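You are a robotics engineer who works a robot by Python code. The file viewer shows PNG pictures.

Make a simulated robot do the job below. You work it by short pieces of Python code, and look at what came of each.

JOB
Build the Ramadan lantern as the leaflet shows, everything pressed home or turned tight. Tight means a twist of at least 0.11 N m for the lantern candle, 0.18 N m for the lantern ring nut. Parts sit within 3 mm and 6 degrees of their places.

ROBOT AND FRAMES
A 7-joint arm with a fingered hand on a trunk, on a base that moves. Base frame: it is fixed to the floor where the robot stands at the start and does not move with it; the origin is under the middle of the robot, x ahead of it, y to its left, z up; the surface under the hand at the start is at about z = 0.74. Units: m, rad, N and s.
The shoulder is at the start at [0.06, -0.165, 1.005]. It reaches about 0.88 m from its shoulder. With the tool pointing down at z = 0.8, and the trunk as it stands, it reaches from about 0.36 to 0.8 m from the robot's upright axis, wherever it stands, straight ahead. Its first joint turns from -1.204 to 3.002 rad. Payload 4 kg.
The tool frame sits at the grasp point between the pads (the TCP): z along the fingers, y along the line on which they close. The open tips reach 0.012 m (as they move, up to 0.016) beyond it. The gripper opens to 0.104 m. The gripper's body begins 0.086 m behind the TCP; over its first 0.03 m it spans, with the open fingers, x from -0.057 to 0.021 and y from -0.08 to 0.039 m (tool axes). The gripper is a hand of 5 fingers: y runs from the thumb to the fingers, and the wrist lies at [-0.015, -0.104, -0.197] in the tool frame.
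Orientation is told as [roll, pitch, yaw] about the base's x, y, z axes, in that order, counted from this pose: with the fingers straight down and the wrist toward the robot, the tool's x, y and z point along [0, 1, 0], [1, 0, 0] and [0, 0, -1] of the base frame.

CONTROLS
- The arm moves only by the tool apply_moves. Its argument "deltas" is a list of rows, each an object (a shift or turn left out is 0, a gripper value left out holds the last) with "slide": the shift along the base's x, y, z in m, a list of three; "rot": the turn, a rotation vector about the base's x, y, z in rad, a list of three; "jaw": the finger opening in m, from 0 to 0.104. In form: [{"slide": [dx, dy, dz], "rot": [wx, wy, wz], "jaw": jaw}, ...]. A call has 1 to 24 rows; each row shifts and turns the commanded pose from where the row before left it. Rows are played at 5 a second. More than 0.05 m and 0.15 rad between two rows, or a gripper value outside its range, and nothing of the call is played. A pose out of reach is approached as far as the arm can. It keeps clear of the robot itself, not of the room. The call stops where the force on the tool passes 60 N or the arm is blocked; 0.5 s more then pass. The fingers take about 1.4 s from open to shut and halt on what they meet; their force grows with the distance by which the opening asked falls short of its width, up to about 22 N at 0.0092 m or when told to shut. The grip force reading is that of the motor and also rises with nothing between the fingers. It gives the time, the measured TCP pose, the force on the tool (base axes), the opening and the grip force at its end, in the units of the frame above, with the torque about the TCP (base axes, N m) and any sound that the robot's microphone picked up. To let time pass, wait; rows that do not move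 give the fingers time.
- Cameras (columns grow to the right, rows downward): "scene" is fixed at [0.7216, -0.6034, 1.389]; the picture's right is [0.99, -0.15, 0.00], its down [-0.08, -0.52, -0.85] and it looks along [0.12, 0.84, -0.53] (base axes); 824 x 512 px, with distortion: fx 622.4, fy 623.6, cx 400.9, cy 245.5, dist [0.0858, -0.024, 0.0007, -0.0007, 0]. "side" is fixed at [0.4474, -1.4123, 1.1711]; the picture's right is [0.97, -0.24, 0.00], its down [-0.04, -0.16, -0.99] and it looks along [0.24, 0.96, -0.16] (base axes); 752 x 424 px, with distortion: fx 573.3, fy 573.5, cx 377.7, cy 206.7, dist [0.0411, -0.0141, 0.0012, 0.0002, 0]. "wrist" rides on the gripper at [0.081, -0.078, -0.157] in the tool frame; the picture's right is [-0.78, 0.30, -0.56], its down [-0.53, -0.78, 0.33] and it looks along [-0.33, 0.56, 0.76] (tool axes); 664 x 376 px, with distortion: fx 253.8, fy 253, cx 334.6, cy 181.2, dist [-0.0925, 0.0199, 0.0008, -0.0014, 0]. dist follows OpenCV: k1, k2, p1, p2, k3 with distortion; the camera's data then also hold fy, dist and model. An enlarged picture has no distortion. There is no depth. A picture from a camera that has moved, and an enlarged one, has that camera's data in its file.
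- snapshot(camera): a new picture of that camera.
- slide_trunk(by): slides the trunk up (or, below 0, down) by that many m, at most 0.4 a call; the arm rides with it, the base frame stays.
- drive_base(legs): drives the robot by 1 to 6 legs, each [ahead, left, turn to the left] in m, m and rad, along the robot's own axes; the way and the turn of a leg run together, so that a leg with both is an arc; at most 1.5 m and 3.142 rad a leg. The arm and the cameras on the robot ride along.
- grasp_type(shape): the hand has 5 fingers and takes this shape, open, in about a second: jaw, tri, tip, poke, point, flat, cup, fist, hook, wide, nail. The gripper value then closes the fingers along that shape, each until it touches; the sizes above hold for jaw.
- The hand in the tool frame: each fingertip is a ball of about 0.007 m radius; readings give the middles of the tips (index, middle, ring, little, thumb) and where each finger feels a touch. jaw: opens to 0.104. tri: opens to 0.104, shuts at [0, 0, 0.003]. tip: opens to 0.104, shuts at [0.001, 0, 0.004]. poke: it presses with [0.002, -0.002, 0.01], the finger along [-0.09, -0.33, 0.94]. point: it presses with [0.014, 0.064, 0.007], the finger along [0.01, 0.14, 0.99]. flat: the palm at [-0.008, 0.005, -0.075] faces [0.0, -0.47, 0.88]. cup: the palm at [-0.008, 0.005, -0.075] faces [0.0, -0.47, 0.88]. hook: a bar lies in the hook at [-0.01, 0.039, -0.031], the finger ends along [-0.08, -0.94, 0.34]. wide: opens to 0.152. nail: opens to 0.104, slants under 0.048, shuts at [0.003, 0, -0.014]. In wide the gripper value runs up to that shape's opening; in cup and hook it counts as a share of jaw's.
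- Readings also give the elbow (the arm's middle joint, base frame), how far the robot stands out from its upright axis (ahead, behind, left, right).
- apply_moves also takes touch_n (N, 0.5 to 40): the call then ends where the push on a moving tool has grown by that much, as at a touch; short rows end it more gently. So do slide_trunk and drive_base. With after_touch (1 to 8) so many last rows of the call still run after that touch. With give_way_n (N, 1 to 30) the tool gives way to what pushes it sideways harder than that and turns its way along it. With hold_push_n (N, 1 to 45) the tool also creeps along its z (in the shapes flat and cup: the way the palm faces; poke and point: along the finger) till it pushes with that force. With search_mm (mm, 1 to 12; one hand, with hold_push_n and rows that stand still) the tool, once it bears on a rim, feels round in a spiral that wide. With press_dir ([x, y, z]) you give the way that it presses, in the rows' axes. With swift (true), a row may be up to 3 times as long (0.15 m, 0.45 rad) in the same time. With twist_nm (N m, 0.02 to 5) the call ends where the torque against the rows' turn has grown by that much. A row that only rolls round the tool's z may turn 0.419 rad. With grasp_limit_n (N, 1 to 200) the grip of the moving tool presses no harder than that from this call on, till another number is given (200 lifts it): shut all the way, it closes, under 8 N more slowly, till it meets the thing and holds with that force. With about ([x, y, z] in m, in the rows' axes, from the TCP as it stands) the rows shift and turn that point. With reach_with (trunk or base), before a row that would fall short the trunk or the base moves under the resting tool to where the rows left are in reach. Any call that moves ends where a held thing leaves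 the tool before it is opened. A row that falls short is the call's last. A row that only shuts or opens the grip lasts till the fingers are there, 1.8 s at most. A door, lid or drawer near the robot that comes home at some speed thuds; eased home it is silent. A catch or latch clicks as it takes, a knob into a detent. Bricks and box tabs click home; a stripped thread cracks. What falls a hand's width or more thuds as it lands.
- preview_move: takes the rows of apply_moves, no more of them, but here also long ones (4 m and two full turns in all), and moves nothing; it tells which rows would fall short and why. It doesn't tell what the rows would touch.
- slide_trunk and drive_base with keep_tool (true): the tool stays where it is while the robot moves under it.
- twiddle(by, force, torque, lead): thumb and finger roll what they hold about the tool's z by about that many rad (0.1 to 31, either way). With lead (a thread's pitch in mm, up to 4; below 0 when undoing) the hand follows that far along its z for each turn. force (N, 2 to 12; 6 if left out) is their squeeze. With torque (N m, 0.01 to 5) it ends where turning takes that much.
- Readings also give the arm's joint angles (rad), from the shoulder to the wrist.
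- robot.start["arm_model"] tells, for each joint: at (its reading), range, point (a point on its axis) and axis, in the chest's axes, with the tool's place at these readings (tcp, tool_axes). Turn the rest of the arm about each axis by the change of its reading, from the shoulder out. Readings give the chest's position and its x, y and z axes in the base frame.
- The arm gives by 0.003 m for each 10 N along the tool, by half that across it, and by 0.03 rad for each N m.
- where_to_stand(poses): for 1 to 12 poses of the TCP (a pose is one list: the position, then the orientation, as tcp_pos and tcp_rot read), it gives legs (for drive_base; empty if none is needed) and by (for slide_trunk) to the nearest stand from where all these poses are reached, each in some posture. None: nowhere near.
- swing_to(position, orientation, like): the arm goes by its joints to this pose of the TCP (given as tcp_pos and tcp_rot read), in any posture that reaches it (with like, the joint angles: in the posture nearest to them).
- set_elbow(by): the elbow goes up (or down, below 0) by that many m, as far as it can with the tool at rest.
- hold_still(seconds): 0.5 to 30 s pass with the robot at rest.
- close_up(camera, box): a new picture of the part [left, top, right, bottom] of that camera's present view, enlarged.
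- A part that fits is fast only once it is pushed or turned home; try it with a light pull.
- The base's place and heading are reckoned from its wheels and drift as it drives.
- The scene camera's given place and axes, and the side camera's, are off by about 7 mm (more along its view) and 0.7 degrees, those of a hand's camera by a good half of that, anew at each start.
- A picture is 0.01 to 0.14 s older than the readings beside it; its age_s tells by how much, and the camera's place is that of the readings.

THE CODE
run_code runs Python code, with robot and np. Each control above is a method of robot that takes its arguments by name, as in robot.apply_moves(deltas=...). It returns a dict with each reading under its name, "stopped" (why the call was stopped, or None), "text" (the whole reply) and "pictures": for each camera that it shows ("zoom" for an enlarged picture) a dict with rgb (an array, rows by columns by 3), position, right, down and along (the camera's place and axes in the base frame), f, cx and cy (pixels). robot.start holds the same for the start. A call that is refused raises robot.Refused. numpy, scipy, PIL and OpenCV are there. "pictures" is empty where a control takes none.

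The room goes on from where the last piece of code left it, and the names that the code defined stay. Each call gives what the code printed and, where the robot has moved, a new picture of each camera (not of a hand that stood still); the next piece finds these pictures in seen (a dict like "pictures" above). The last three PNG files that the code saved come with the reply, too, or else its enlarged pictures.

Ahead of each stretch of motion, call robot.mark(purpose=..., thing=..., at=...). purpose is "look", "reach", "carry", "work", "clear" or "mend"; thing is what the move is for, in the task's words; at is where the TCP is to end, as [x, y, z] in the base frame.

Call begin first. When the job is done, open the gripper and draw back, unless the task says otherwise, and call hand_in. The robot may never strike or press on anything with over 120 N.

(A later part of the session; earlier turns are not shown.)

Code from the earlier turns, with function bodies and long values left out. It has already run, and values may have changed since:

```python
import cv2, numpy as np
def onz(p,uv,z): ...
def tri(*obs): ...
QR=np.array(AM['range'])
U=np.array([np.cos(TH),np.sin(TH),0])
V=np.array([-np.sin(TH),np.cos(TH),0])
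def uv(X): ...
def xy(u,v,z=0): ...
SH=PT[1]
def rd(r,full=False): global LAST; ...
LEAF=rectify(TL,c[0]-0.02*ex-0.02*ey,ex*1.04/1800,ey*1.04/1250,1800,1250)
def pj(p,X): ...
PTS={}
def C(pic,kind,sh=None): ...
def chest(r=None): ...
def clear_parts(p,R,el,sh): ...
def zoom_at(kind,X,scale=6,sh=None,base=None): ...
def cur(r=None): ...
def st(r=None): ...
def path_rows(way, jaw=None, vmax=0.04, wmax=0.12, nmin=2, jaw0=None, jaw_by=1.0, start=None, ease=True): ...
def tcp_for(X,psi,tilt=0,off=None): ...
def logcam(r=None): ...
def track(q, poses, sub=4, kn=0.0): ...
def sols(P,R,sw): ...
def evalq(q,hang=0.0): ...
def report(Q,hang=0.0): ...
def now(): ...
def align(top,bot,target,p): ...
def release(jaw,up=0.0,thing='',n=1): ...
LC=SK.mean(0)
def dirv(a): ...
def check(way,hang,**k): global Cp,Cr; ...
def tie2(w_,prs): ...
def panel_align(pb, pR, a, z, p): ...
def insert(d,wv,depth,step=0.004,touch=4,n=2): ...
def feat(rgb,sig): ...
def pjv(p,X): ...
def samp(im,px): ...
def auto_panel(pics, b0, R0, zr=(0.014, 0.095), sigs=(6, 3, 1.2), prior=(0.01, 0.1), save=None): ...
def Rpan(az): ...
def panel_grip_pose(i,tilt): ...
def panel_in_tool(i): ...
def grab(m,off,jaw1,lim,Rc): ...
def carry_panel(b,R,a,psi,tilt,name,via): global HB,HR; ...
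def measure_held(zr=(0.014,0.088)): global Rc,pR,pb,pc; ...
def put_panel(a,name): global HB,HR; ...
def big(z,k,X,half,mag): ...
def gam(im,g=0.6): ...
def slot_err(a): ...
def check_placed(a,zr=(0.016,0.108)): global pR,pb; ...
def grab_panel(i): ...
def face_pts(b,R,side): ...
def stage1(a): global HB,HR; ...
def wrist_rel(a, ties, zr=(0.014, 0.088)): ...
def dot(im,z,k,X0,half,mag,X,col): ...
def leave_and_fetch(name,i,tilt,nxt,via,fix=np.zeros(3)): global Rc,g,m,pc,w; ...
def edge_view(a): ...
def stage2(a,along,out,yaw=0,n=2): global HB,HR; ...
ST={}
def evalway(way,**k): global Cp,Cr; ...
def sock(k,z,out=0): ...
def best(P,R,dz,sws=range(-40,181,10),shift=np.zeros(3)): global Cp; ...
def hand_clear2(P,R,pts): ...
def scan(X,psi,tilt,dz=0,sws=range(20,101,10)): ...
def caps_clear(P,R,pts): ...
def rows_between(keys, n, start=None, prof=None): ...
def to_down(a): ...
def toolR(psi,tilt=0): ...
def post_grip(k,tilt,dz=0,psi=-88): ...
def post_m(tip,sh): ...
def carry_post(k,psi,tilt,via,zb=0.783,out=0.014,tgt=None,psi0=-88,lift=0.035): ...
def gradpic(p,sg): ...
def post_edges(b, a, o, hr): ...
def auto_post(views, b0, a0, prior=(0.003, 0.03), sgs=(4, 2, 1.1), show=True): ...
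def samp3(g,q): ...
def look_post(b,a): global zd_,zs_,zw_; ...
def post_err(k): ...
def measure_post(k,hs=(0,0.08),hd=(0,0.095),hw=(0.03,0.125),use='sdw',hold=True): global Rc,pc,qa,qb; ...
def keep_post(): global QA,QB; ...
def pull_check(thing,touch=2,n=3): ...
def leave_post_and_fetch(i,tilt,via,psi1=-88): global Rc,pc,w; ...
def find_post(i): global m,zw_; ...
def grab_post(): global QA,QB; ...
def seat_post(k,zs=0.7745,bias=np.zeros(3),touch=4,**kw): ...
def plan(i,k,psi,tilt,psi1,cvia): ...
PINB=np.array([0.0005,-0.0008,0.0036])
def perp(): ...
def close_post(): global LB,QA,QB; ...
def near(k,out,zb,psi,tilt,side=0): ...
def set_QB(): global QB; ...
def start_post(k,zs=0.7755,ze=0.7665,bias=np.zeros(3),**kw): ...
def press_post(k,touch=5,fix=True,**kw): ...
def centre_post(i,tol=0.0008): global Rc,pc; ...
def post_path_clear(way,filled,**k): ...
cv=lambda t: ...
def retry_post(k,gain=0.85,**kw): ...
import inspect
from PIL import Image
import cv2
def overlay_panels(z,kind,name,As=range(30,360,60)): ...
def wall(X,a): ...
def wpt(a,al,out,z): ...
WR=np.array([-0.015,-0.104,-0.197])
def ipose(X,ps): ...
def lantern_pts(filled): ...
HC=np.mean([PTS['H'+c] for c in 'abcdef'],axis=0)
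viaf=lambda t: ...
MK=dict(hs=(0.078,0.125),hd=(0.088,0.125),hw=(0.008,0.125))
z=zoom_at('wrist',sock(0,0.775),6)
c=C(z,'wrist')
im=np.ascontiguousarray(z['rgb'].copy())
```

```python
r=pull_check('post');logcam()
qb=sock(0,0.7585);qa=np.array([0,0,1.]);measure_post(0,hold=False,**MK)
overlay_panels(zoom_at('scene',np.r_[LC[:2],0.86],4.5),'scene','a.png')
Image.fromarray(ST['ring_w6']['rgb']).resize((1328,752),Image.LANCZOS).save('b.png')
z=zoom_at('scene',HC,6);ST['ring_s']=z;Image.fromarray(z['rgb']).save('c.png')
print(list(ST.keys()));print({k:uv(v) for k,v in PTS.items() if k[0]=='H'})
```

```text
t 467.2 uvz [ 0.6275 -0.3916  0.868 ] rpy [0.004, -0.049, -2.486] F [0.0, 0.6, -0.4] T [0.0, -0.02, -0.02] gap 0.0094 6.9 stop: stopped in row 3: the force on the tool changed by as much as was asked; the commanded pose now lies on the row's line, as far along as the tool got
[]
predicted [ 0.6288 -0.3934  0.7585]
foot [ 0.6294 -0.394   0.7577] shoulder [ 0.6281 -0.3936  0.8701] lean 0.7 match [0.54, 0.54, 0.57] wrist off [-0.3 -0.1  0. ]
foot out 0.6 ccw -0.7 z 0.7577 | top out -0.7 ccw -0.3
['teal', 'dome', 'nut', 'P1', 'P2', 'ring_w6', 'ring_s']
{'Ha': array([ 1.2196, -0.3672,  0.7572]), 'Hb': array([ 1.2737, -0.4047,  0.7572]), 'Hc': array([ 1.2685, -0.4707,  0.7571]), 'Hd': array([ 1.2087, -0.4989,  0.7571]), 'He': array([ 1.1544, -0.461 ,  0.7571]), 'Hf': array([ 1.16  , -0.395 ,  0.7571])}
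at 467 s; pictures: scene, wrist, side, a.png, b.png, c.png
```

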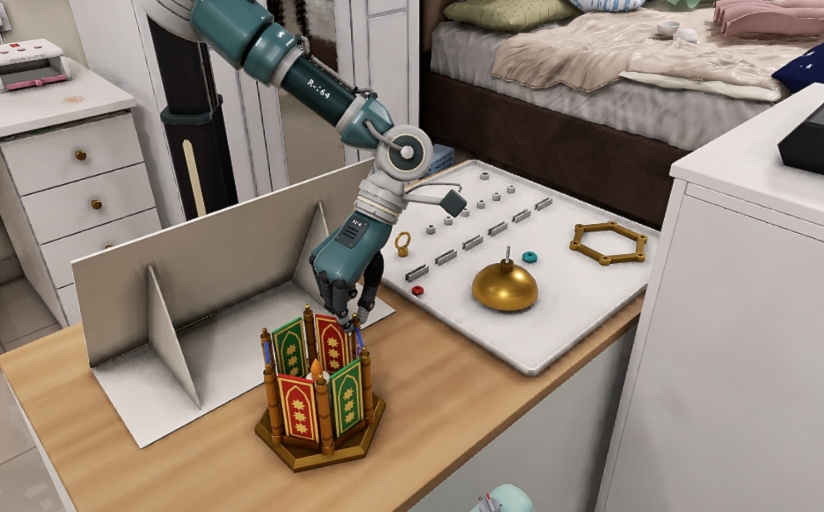

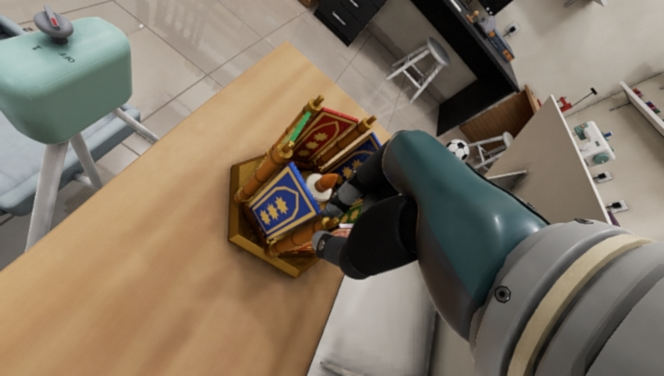

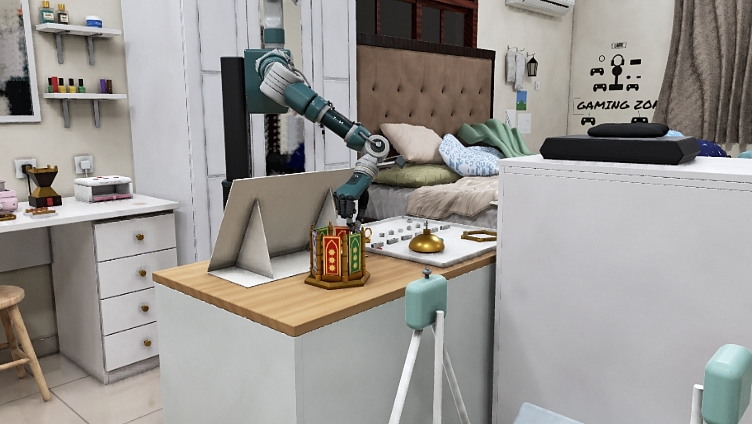

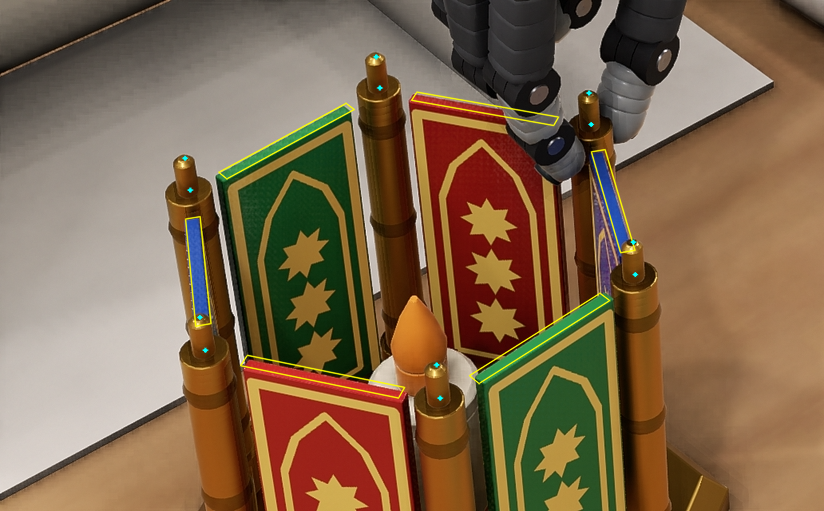

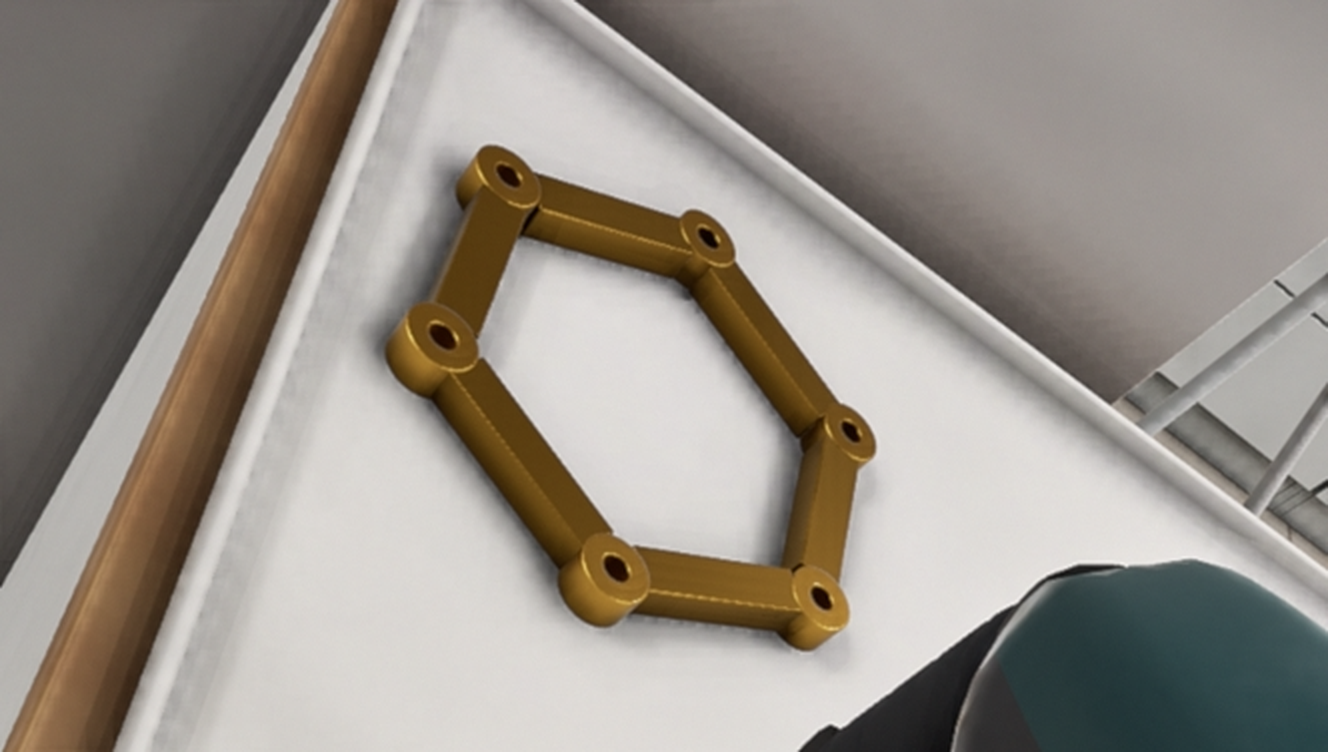

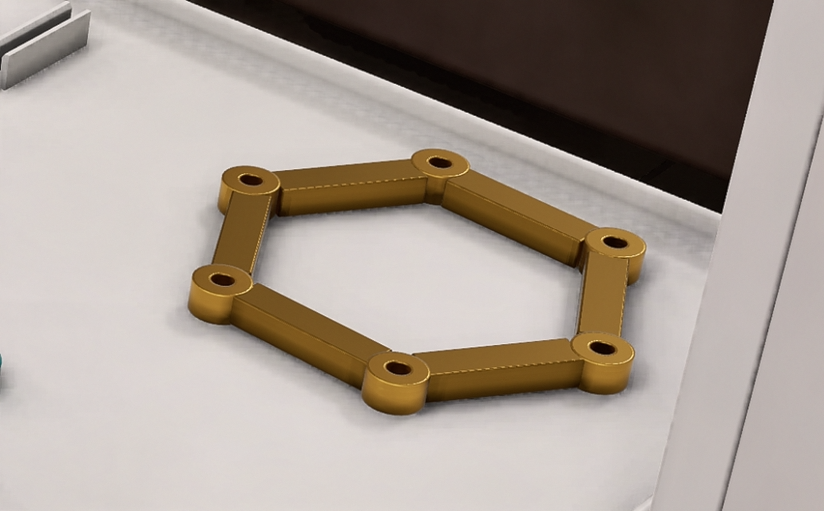

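```python
print(type(LEAF),getattr(LEAF,'shape',None))
L_=LEAF if isinstance(LEAF,np.ndarray) else np.array(LEAF)
Image.fromarray(L_).save('a.png')
H,W=L_.shape[:2]
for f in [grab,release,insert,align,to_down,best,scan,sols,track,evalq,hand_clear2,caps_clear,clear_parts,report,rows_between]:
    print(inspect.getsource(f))
```

```text
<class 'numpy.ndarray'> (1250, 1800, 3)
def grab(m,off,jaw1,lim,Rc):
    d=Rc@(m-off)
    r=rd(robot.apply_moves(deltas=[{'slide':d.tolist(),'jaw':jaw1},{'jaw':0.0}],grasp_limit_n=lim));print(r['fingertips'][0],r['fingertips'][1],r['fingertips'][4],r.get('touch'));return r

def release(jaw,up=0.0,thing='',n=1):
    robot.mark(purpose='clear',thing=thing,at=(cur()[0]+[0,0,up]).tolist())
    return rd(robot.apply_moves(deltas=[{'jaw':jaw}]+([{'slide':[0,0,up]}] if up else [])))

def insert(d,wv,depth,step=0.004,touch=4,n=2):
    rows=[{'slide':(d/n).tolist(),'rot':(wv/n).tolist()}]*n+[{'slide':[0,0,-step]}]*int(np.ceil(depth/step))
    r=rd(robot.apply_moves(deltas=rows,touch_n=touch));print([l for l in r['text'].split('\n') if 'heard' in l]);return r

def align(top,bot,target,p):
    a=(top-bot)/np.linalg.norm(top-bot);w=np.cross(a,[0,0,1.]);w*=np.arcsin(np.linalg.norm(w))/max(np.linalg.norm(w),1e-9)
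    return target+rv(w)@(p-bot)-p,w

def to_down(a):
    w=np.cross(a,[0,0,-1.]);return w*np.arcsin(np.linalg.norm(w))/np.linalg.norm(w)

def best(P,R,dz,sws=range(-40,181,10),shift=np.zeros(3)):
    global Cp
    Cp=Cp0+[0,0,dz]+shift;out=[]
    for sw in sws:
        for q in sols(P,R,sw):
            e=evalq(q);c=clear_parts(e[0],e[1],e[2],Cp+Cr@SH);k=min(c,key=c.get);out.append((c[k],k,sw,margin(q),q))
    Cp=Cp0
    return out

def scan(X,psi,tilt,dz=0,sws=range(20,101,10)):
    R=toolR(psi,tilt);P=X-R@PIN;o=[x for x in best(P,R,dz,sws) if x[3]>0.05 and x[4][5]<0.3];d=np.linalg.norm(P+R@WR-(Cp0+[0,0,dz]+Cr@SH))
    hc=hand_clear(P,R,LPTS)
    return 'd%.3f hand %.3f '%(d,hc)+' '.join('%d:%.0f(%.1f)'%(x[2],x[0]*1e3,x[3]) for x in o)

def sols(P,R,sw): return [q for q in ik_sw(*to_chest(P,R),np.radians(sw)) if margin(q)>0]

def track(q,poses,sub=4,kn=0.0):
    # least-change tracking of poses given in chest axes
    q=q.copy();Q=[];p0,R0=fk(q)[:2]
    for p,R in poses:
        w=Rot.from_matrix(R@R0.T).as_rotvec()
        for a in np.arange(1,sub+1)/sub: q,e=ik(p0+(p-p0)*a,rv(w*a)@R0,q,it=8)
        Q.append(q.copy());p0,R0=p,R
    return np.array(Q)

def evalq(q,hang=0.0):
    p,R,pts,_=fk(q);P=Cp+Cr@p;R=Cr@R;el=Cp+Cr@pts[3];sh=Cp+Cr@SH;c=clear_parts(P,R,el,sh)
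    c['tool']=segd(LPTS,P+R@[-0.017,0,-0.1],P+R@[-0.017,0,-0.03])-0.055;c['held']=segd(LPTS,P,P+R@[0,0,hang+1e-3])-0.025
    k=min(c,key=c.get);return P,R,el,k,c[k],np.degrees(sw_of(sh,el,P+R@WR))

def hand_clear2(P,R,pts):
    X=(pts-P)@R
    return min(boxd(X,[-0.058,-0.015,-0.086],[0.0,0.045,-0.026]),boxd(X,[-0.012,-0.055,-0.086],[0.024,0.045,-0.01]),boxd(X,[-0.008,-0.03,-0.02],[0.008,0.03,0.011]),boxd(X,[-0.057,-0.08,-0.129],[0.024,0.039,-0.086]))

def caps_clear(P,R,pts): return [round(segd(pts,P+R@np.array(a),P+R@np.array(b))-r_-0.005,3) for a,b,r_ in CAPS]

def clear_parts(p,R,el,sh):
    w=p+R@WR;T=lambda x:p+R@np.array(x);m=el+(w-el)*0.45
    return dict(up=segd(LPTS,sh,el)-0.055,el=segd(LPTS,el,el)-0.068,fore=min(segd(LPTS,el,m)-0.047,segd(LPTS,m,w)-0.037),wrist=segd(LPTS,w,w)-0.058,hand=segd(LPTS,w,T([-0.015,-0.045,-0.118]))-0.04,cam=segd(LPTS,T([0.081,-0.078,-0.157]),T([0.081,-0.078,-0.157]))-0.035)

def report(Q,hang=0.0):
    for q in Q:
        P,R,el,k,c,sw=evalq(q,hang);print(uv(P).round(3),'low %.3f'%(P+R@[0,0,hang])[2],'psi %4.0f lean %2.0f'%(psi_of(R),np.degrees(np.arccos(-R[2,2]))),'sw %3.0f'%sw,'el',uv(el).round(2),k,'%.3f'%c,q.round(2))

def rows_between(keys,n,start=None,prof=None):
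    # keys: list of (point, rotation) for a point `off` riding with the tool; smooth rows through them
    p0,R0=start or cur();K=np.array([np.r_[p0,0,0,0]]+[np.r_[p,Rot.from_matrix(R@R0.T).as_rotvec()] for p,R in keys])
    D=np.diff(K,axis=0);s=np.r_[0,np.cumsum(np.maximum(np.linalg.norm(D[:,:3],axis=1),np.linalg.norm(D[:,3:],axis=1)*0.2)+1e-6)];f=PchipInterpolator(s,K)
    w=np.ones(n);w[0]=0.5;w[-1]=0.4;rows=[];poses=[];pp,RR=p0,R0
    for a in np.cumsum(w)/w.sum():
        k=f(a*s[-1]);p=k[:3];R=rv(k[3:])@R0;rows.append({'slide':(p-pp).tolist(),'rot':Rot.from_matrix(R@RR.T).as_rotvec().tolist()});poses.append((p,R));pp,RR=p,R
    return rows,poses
at 467 s; pictures: a.png
```

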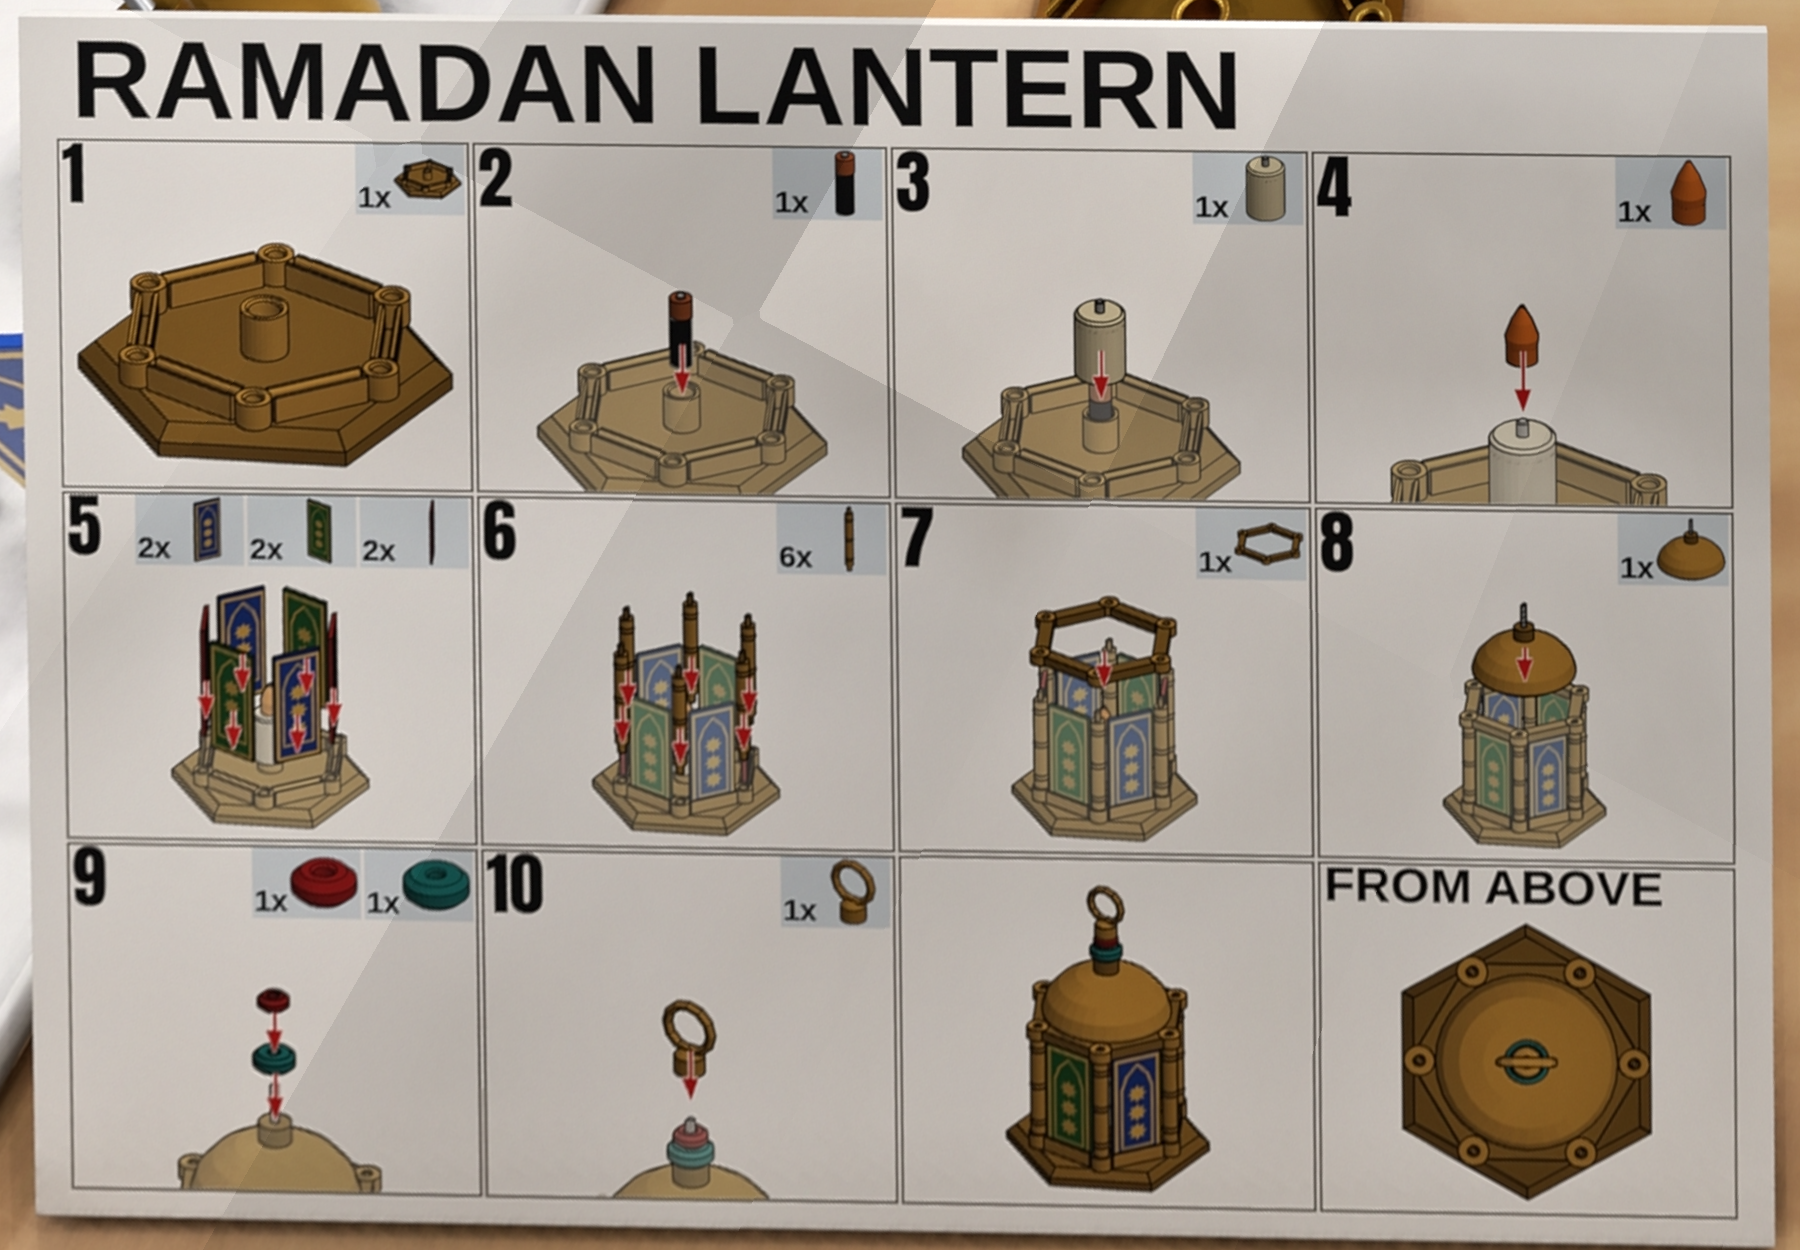

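```python
s=C(robot.snapshot(camera='scene')['pictures']['scene'],'scene')
T0=xy(0.378,-0.226,1.003);T1=xy(0.7935,-0.253,1.003)
B0=onz(s,(92,366),0.742);print('bottom left',uv(B0),'check top',pjv(s,np.array([T0,T1])))
B1=B0+(T1-T0)
pts=[T0+(T1-T0)*a+(B0-T0)*b for a in np.linspace(0,1,43) for b in np.linspace(0,1,29)]
for foot,top in(((199,408),(152,266)),((345,315),(320,203))):
    F=onz(s,foot,0.742);a=(F-B0)@(T1-T0)/np.linalg.norm(T1-T0)**2
    bs=np.linspace(0,1,200);cand=np.array([T0+(T1-T0)*a+(B0-T0)*b for b in bs]);i=np.argmin(np.linalg.norm(pjv(s,cand)-top,axis=1));A=cand[i];print(uv(F),uv(A))
    pts+=[F+(A-F)*t for t in np.linspace(0,1,20)]
LEAFP=np.array(pts);LPTS=LEAFP;st()
# ring dimensions
W6=C(ST['ring_w6'],'wrist');S6=C(ST['ring_s'],'scene')
hw={'a':(617,568),'b':(442,336),'c':(508,175),'d':(708,237),'e':(849,428),'f':(821,597)}
hs={'f':(223,280),'a':(251,179),'b':(439,162),'c':(615,242),'d':(602,348),'e':(396,368)}
for k in 'abcdef':
    pw=np.array(hw[k])/2-0.25
    print(k,uv(PTS['H'+k]),uv(onz(W6,pw,0.7571)),uv(onz(S6,hs[k],0.7571)))
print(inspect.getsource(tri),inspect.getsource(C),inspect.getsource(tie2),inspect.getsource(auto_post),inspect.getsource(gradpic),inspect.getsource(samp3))
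```

```text
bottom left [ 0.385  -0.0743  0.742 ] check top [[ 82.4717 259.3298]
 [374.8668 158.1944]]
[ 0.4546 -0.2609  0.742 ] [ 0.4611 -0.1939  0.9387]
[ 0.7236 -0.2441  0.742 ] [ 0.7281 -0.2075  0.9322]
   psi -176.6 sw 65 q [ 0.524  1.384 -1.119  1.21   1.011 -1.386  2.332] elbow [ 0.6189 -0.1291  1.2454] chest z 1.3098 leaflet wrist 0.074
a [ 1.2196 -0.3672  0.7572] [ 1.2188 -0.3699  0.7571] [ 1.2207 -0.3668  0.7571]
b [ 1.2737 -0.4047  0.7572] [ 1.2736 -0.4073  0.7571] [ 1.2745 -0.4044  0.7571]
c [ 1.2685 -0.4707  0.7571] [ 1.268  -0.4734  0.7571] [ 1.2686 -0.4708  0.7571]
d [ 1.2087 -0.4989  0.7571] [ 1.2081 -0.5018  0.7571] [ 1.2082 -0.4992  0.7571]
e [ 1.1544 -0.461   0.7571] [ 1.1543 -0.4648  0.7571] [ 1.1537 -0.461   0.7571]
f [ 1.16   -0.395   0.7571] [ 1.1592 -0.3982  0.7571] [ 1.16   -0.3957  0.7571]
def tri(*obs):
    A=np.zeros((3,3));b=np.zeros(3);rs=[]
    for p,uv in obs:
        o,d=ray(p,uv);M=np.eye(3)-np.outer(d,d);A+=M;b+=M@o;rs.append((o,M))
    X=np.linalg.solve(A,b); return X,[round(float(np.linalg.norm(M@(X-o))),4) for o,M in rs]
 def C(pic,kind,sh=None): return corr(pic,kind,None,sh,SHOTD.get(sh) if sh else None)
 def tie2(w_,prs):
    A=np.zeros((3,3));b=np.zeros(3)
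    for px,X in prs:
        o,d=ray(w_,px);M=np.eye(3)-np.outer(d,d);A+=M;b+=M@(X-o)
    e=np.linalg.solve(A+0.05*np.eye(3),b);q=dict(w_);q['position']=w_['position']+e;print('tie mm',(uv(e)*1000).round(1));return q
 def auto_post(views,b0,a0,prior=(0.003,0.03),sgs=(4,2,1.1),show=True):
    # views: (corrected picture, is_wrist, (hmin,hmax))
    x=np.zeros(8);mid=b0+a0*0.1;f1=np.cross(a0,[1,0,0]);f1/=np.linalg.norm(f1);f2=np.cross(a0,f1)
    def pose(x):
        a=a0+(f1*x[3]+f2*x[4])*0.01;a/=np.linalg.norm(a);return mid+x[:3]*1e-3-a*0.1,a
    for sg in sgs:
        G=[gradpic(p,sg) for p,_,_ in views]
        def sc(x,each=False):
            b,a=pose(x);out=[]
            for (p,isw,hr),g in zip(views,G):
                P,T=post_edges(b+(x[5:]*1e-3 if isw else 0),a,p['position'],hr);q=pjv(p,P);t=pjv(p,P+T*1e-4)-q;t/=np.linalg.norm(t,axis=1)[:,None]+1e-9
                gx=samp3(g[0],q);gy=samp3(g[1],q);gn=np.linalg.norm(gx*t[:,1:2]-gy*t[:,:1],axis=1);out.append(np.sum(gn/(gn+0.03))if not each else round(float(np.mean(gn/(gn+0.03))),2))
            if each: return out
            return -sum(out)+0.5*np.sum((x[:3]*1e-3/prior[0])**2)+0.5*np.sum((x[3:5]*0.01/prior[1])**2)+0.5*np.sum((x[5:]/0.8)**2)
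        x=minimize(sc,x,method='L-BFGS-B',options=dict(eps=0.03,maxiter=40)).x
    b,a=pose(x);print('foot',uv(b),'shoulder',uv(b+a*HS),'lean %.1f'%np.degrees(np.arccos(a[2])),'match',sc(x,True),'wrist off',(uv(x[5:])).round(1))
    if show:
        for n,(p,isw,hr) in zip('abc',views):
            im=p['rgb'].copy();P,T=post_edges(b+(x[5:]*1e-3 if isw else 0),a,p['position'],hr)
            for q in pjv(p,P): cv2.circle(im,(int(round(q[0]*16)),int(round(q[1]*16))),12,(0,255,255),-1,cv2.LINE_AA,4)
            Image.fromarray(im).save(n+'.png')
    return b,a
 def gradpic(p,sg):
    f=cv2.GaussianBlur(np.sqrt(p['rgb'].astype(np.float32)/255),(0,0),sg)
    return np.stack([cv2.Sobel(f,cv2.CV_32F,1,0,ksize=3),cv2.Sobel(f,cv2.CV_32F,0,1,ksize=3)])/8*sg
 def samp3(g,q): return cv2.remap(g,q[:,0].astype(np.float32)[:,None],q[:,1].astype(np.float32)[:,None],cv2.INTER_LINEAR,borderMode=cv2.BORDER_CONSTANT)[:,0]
at 467 s; pictures: none, as the robot has not moved
```

```python
ROLL=0
Cp0,Cr=chest();Cp=Cp0.copy();print(QR)
HC=np.mean([PTS['H'+c] for c in 'abcdef'],axis=0)
az=[np.degrees(np.arctan2((PTS['H'+c]-HC)@V,(PTS['H'+c]-HC)@U)) for c in 'abcdef'];print(np.round(az,1),uv(HC))
def scan2(P,psi,tilt,dz=0,sws=range(20,131,15)):
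    R=toolR(psi,tilt);o=[x for x in best(P,R,dz,sws) if x[3]>0.05 and x[4][5]<0.3];d=np.linalg.norm(P+R@WR-(Cp0+[0,0,dz]+Cr@SH))
    return 'd%.3f '%d+' '.join('%d:%.0f(%.1f)'%(x[2],x[0]*1e3,x[3]) for x in o)
for ps in(-65,-5,-125):
    for dz in(-0.1,-0.14,-0.18): print('pick',ps,dz,scan2(np.r_[HC[:2],0.745],ps,0,dz))
for ps in(-90,-150,-210):
    for dz in(0,-0.04,-0.08): print('place',ps,dz,scan2(np.r_[LC[:2],0.868],ps,0,dz))
```

```text
[[-1.1519  2.9671]
 [-0.4014  2.5656]
 [-2.5656  2.5656]
 [ 0.0349  2.5133]
 [-2.8623  2.8623]
 [-2.0071  2.0071]
 [-3.002   3.002 ]]
[  85.2   25.3  -34.8  -94.7 -154.8  145. ] [ 1.2142 -0.4329  0.7571]
pick -65 -0.1 d0.652 35:169(0.1) 50:155(0.3) 65:143(0.4) 80:134(0.4) 95:129(0.4) 110:127(0.4) 125:130(0.4)
pick -65 -0.14 d0.637 50:134(0.3) 65:113(0.6) 80:98(0.6) 95:89(0.6) 110:87(0.6) 125:91(0.6)
pick -65 -0.18 d0.624 50:117(0.3) 65:92(0.6) 80:73(0.8) 95:63(0.8) 110:60(0.8) 125:65(0.8)
pick -5 -0.1 d0.703 
pick -5 -0.14 d0.689 
pick -5 -0.18 d0.677 
pick -125 -0.1 d0.710 
pick -125 -0.14 d0.695 
pick -125 -0.18 d0.683 
place -90 0 d0.558 20:24(0.4) 20:23(0.9) 35:23(0.5) 35:24(0.5) 50:23(0.1) 50:24(0.1) 80:24(0.2) 95:24(0.4) 95:23(0.1) 110:24(0.5) 110:23(0.2) 125:24(0.7) 125:23(0.2)
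place -90 -0.04 d0.542 20:24(0.5) 20:23(0.8) 35:23(0.8) 35:24(0.7) 50:23(0.4) 50:24(0.4) 65:23(0.3) 80:23(0.2) 95:24(0.3) 95:23(0.2) 110:24(0.5) 110:23(0.3) 125:24(0.6) 125:23(0.2)
place -90 -0.08 d0.528 20:24(0.7) 20:23(0.7) 35:23(0.7) 35:24(0.4) 50:23(0.7) 50:24(0.4) 65:23(0.5) 80:23(0.4) 95:24(0.1) 95:23(0.4) 110:24(0.4) 110:23(0.3) 125:20(0.6) 125:20(0.2)
place -150 0 d0.552 20:48(0.1) 35:48(0.3) 50:48(0.2) 65:48(0.4) 80:48(0.5) 95:48(0.6) 110:41(0.7) 125:31(0.7)
place -150 -0.04 d0.536 20:48(0.4) 35:48(0.1) 35:48(0.8) 50:48(0.9) 65:48(0.1) 80:48(0.3) 95:46(0.5) 110:35(0.6) 125:24(0.6) 125:24(0.1)
place -150 -0.08 d0.522 20:48(0.1) 20:48(0.6) 35:48(0.7) 50:48(0.8) 65:48(0.6) 80:48(0.1) 80:48(0.2) 95:42(0.4) 95:42(0.1) 110:29(0.5) 110:29(0.1) 125:16(0.5) 125:16(0.1)
place -210 0 d0.639 35:121(0.3) 50:112(0.6) 65:102(0.5) 80:90(0.4) 95:79(0.4) 110:67(0.3) 125:57(0.3)
place -210 -0.04 d0.625 50:110(0.6) 65:97(0.5) 80:82(0.4) 95:66(0.3) 110:52(0.2) 125:38(0.2)
place -210 -0.08 d0.613 50:105(0.2) 65:90(0.4) 80:73(0.3) 95:55(0.2) 110:38(0.1) 125:22(0.1)
at 467 s; pictures: none, as the robot has not moved
```

```python
print(uv(onz(s,(672,165),1.03)),uv(onz(s,(820,86),1.03)))
p,R=cur();ROLL=0
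hov=np.r_[HC[:2],0.895]
way=[(p+[0,0,0.015],-176.6,0),(p+[0,0,0.045],-175,0),(xy(0.80,-0.385,0.925),-150,0),(xy(1.02,-0.39,0.915),-105,0),(hov,-64.8,0)]
c,Q=check(way,0.01,vmax=0.045,wmax=0.14);report(Q[::2])
```

```text
[ 1.0111 -0.5943  1.03  ] [ 1.4646 -0.618   1.03  ]
rows 17 min clear 0.052 at row 3 min margin 0.40 err 0.0000 max dq 0.19 end sw 105 [ 1.09  0.49 -1.21  0.71  0.76 -0.81  0.77]
[ 0.627 -0.392  0.89 ] low 0.890 psi -176 lean  3 sw  67 el [ 0.61 -0.13  1.25] tool 0.077 [ 0.55  1.42 -1.11  1.24  1.02 -1.42  2.3 ]
[ 0.688 -0.389  0.922] low 0.922 psi -165 lean  2 sw  73 el [ 0.61 -0.13  1.26] tool 0.071 [ 0.6   1.44 -1.08  1.44  0.94 -1.5   2.25]
[ 0.778 -0.385  0.925] low 0.925 psi -153 lean  2 sw  82 el [ 0.63 -0.14  1.24] tool 0.063 [ 0.68  1.32 -1.06  1.53  0.81 -1.59  2.19]
[ 0.865 -0.384  0.924] low 0.924 psi -138 lean  2 sw  89 el [ 0.67 -0.16  1.21] tool 0.079 [ 0.76  1.2  -1.08  1.56  0.69 -1.6   2.05]
[ 0.941 -0.384  0.92 ] low 0.920 psi -122 lean  1 sw  93 el [ 0.7  -0.16  1.2 ] fore 0.118 [ 0.82  1.09 -1.12  1.55  0.6  -1.53  1.87]
[ 1.015 -0.389  0.915] low 0.915 psi -106 lean  1 sw  97 el [ 0.74 -0.17  1.18] fore 0.122 [ 0.88  0.97 -1.16  1.47  0.55 -1.4   1.66]
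[ 1.092 -0.402  0.909] low 0.909 psi  -90 lean  1 sw 100 el [ 0.79 -0.17  1.17] el 0.121 [ 0.96  0.83 -1.19  1.29  0.55 -1.22  1.4 ]
[ 1.17  -0.42   0.901] low 0.901 psi  -74 lean  0 sw 102 el [ 0.86 -0.17  1.17] el 0.130 [ 1.04  0.65 -1.22  1.    0.63 -0.98  1.07]
[ 1.214 -0.433  0.895] low 0.895 psi  -65 lean  0 sw 105 el [ 0.91 -0.16  1.17] el 0.159 [ 1.09  0.49 -1.21  0.71  0.76 -0.81  0.77]
at 467 s; pictures: none, as the robot has not moved
```

```python
robot.mark(purpose='clear',thing='post',at=(p+[0,0,0.045]).tolist())
rd(robot.apply_moves(deltas=[{'jaw':0.024}]))
robot.mark(purpose='reach',thing='top ring',at=np.r_[HC[:2],0.745].tolist())
rows,poses=path_rows(way,vmax=0.045,wmax=0.14)
for i,x in enumerate(rows): x['jaw']=float(np.clip(0.024+(i-2)*0.012,0.024,0.104))
r=rd(robot.apply_moves(deltas=rows));st();logcam()
r=rd(robot.grasp_type(shape='wide'),True)
z=zoom_at('scene',hov+[0,0,0.02],4);Image.fromarray(z['rgb']).save('a.png')
z=zoom_at('side',hov+[0,0,0.02],6);Image.fromarray(z['rgb']).save('b.png')
overlay_panels(zoom_at('scene',np.r_[LC[:2],0.86],4.5),'scene','c.png')
```

```text
t 468.7 uvz [ 0.6274 -0.3918  0.8684] rpy [0.006, -0.049, -2.487] F [0.6, 0.1, 0.7] T [0.03, -0.03, 0.01] gap 0.024 0.1 stop: None
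t 473.2 uvz [ 1.2151 -0.4371  0.8953] rpy [0.003, -0.002, -0.538] F [-0.6, -0.5, -0.1] T [-0.01, -0.01, 0.02] gap 0.0905 0.1 stop: None
   psi -65.0 sw 108 q [ 1.077  0.504 -1.168  0.737  0.726 -0.827  0.771] elbow [ 0.9073 -0.1556  1.1702] chest z 1.3112 leaflet el 0.156
time: 475.2
tcp_pos: [1.2506, 0.3215, 0.8951]
tcp_rot: [0.003, -0.001, -0.538]
contact_force: [-0.4, -0.5, -0.1]
torque: [-0.05, 0.01, -0.01]
finger_gap: 0.1504
finger_force: 0.0
shape: wide
fingertips: [[0.0067, 0.0818, -0.0138], [-0.0114, 0.0761, -0.01], [-0.0279, 0.0755, -0.0112], [-0.046, 0.0693, -0.0288], [0.001, -0.0833, -0.0134]]
joint angles: [1.077, 0.504, -1.168, 0.735, 0.726, -0.827, 0.771]
elbow: [0.8381, 0.3784, 1.1731]
trunk travel left (down, up): [-0.805, 0.105]
robot x, y, heading: [0.5623, 0.7448, -0.174]
stands out: [0.839, 0.24, 0.24, 0.389]
chest position: [0.5671, 0.7417, 1.3112]
chest axes: [[0.9851, -0.1722, -0.0034], [0.1722, 0.9851, 0.0028], [0.0029, -0.0033, 1.0]]
at 475 s; pictures: scene, wrist, side, a.png, b.png, c.png
```

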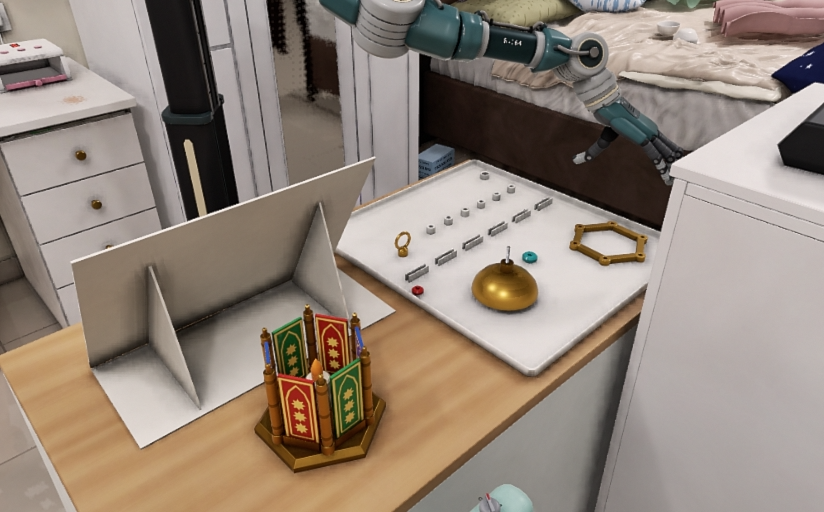

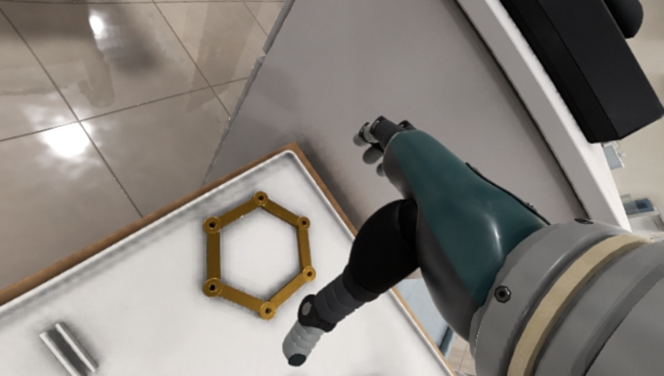

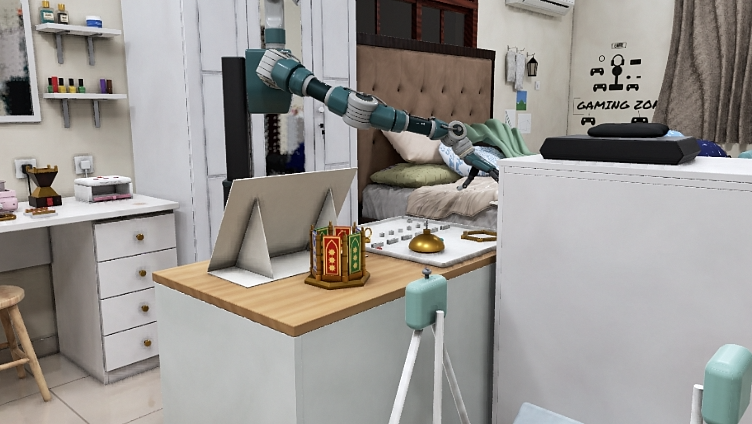

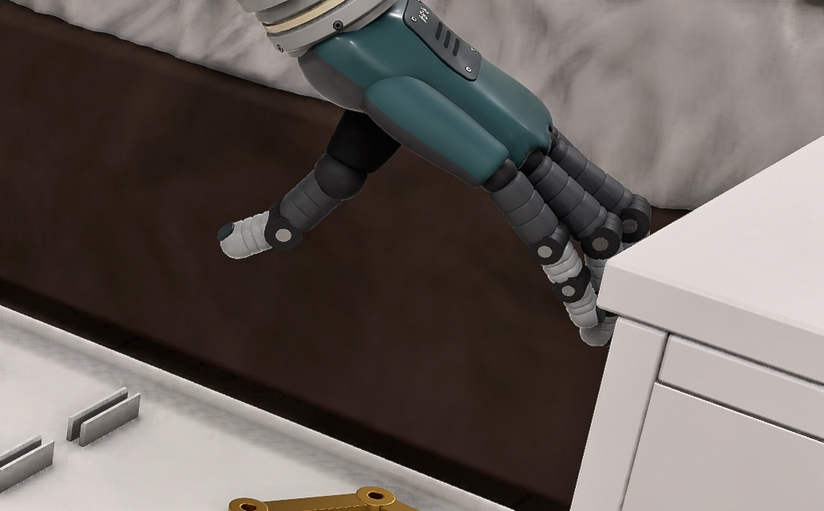

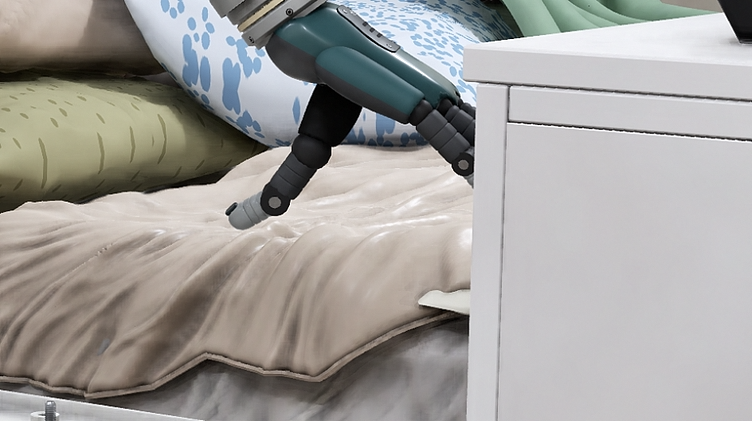

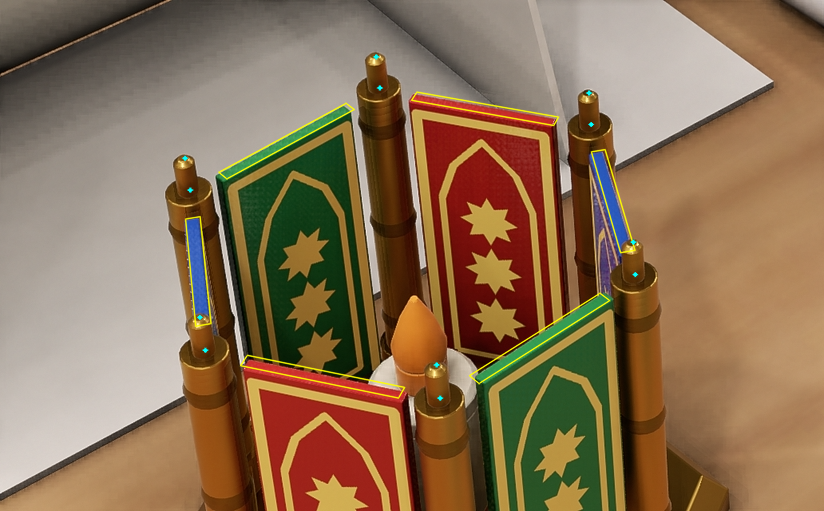

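```python
RD_=dict(R=0.0661,rh=0.0035,rb=0.0095,w=0.0065,dz=0.0003,H=0.0107,off=0.0)
def ring_edges(c,R,cam,D=RD_,ks=range(6),bottom=True):
    # c: centre of the top face, R: ring axes (x to hole 0, z up)
    P=[];T=[];lc=R.T@(cam-c);th=np.radians(np.arange(0,360,15))
    e=lambda a:np.stack([np.cos(a),np.sin(a),0*a],-1);t=lambda a:np.stack([-np.sin(a),np.cos(a),0*a],-1)
    for k in ks:
        a=np.radians(60.*k);h=e(np.array(a))*D['R']
        P.append(h+e(th)*D['rh']);T.append(t(th))
        m=np.abs((th-a+np.pi)%(2*np.pi)-np.pi)<np.radians(75)
        P.append(h+e(th[m])*D['rb']);T.append(t(th[m]))
        if bottom:
            m2=m&(e(th)@(lc-h)>0.25*np.linalg.norm((lc-h)[:2]));P.append(h+e(th[m2])*D['rb']-[0,0,D['H']]);T.append(t(th[m2]))
    for k in range(6):
        if k not in ks and (k+1)%6 not in ks: continue
        a=np.array(np.radians(60.*k+30));n=e(a);tt=t(a);ss=np.linspace(-0.02,0.02,9)[:,None]
        for sg in(-1,1):
            b=n*(D['R']*np.cos(np.pi/6)+D['off']+sg*D['w']);P.append(b+tt*ss-[0,0,D['dz']]);T.append(tt+0*ss)
            if bottom and sg*n@(lc-b)>0.15*np.linalg.norm(lc-b): P.append(b+tt*ss-[0,0,D['H']]);T.append(tt+0*ss)
    return c+np.vstack(P)@R.T,np.vstack(T)@R.T
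def edge_score(p,g,P,T):
    q=pjv(p,P);t=pjv(p,P+T*1e-4)-q;t/=np.linalg.norm(t,axis=1)[:,None]+1e-9
    gx=samp3(g[0],q);gy=samp3(g[1],q);gn=np.linalg.norm(gx*t[:,1:2]-gy*t[:,:1],axis=1);return gn/(gn+0.03)
def draw(p,P,name,sc=1):
    im=cv2.resize(p['rgb'],None,fx=sc,fy=sc,interpolation=cv2.INTER_CUBIC)
    for q in (pjv(p,P)+0.5)*sc-0.5:
        if abs(q).max()<5000: cv2.circle(im,(int(round(q[0]*16)),int(round(q[1]*16))),14,(0,255,255),-1,cv2.LINE_AA,4)
    Image.fromarray(im).save(name)
def Rring(az): return np.stack([dirv(az),dirv(az+90),[0,0,1.]],1)
# hand-picked holes give the start
W7=C(zoom_at('wrist',HC,2.5),'wrist');S7=C(zoom_at('scene',HC,6),'scene')
print([uv(onz(W7,pj(W7,PTS['H'+k]),0.7571)).round(4) for k in 'a'])
draw(W7,ring_edges(HC,Rring(25.2),W7['position'])[0],'a.png',2);draw(S7,ring_edges(HC,Rring(25.2),S7['position'])[0],'b.png',2)
```

```text
[array([ 1.2196, -0.3672,  0.7571])]
at 475 s; pictures: a.png, b.png
```

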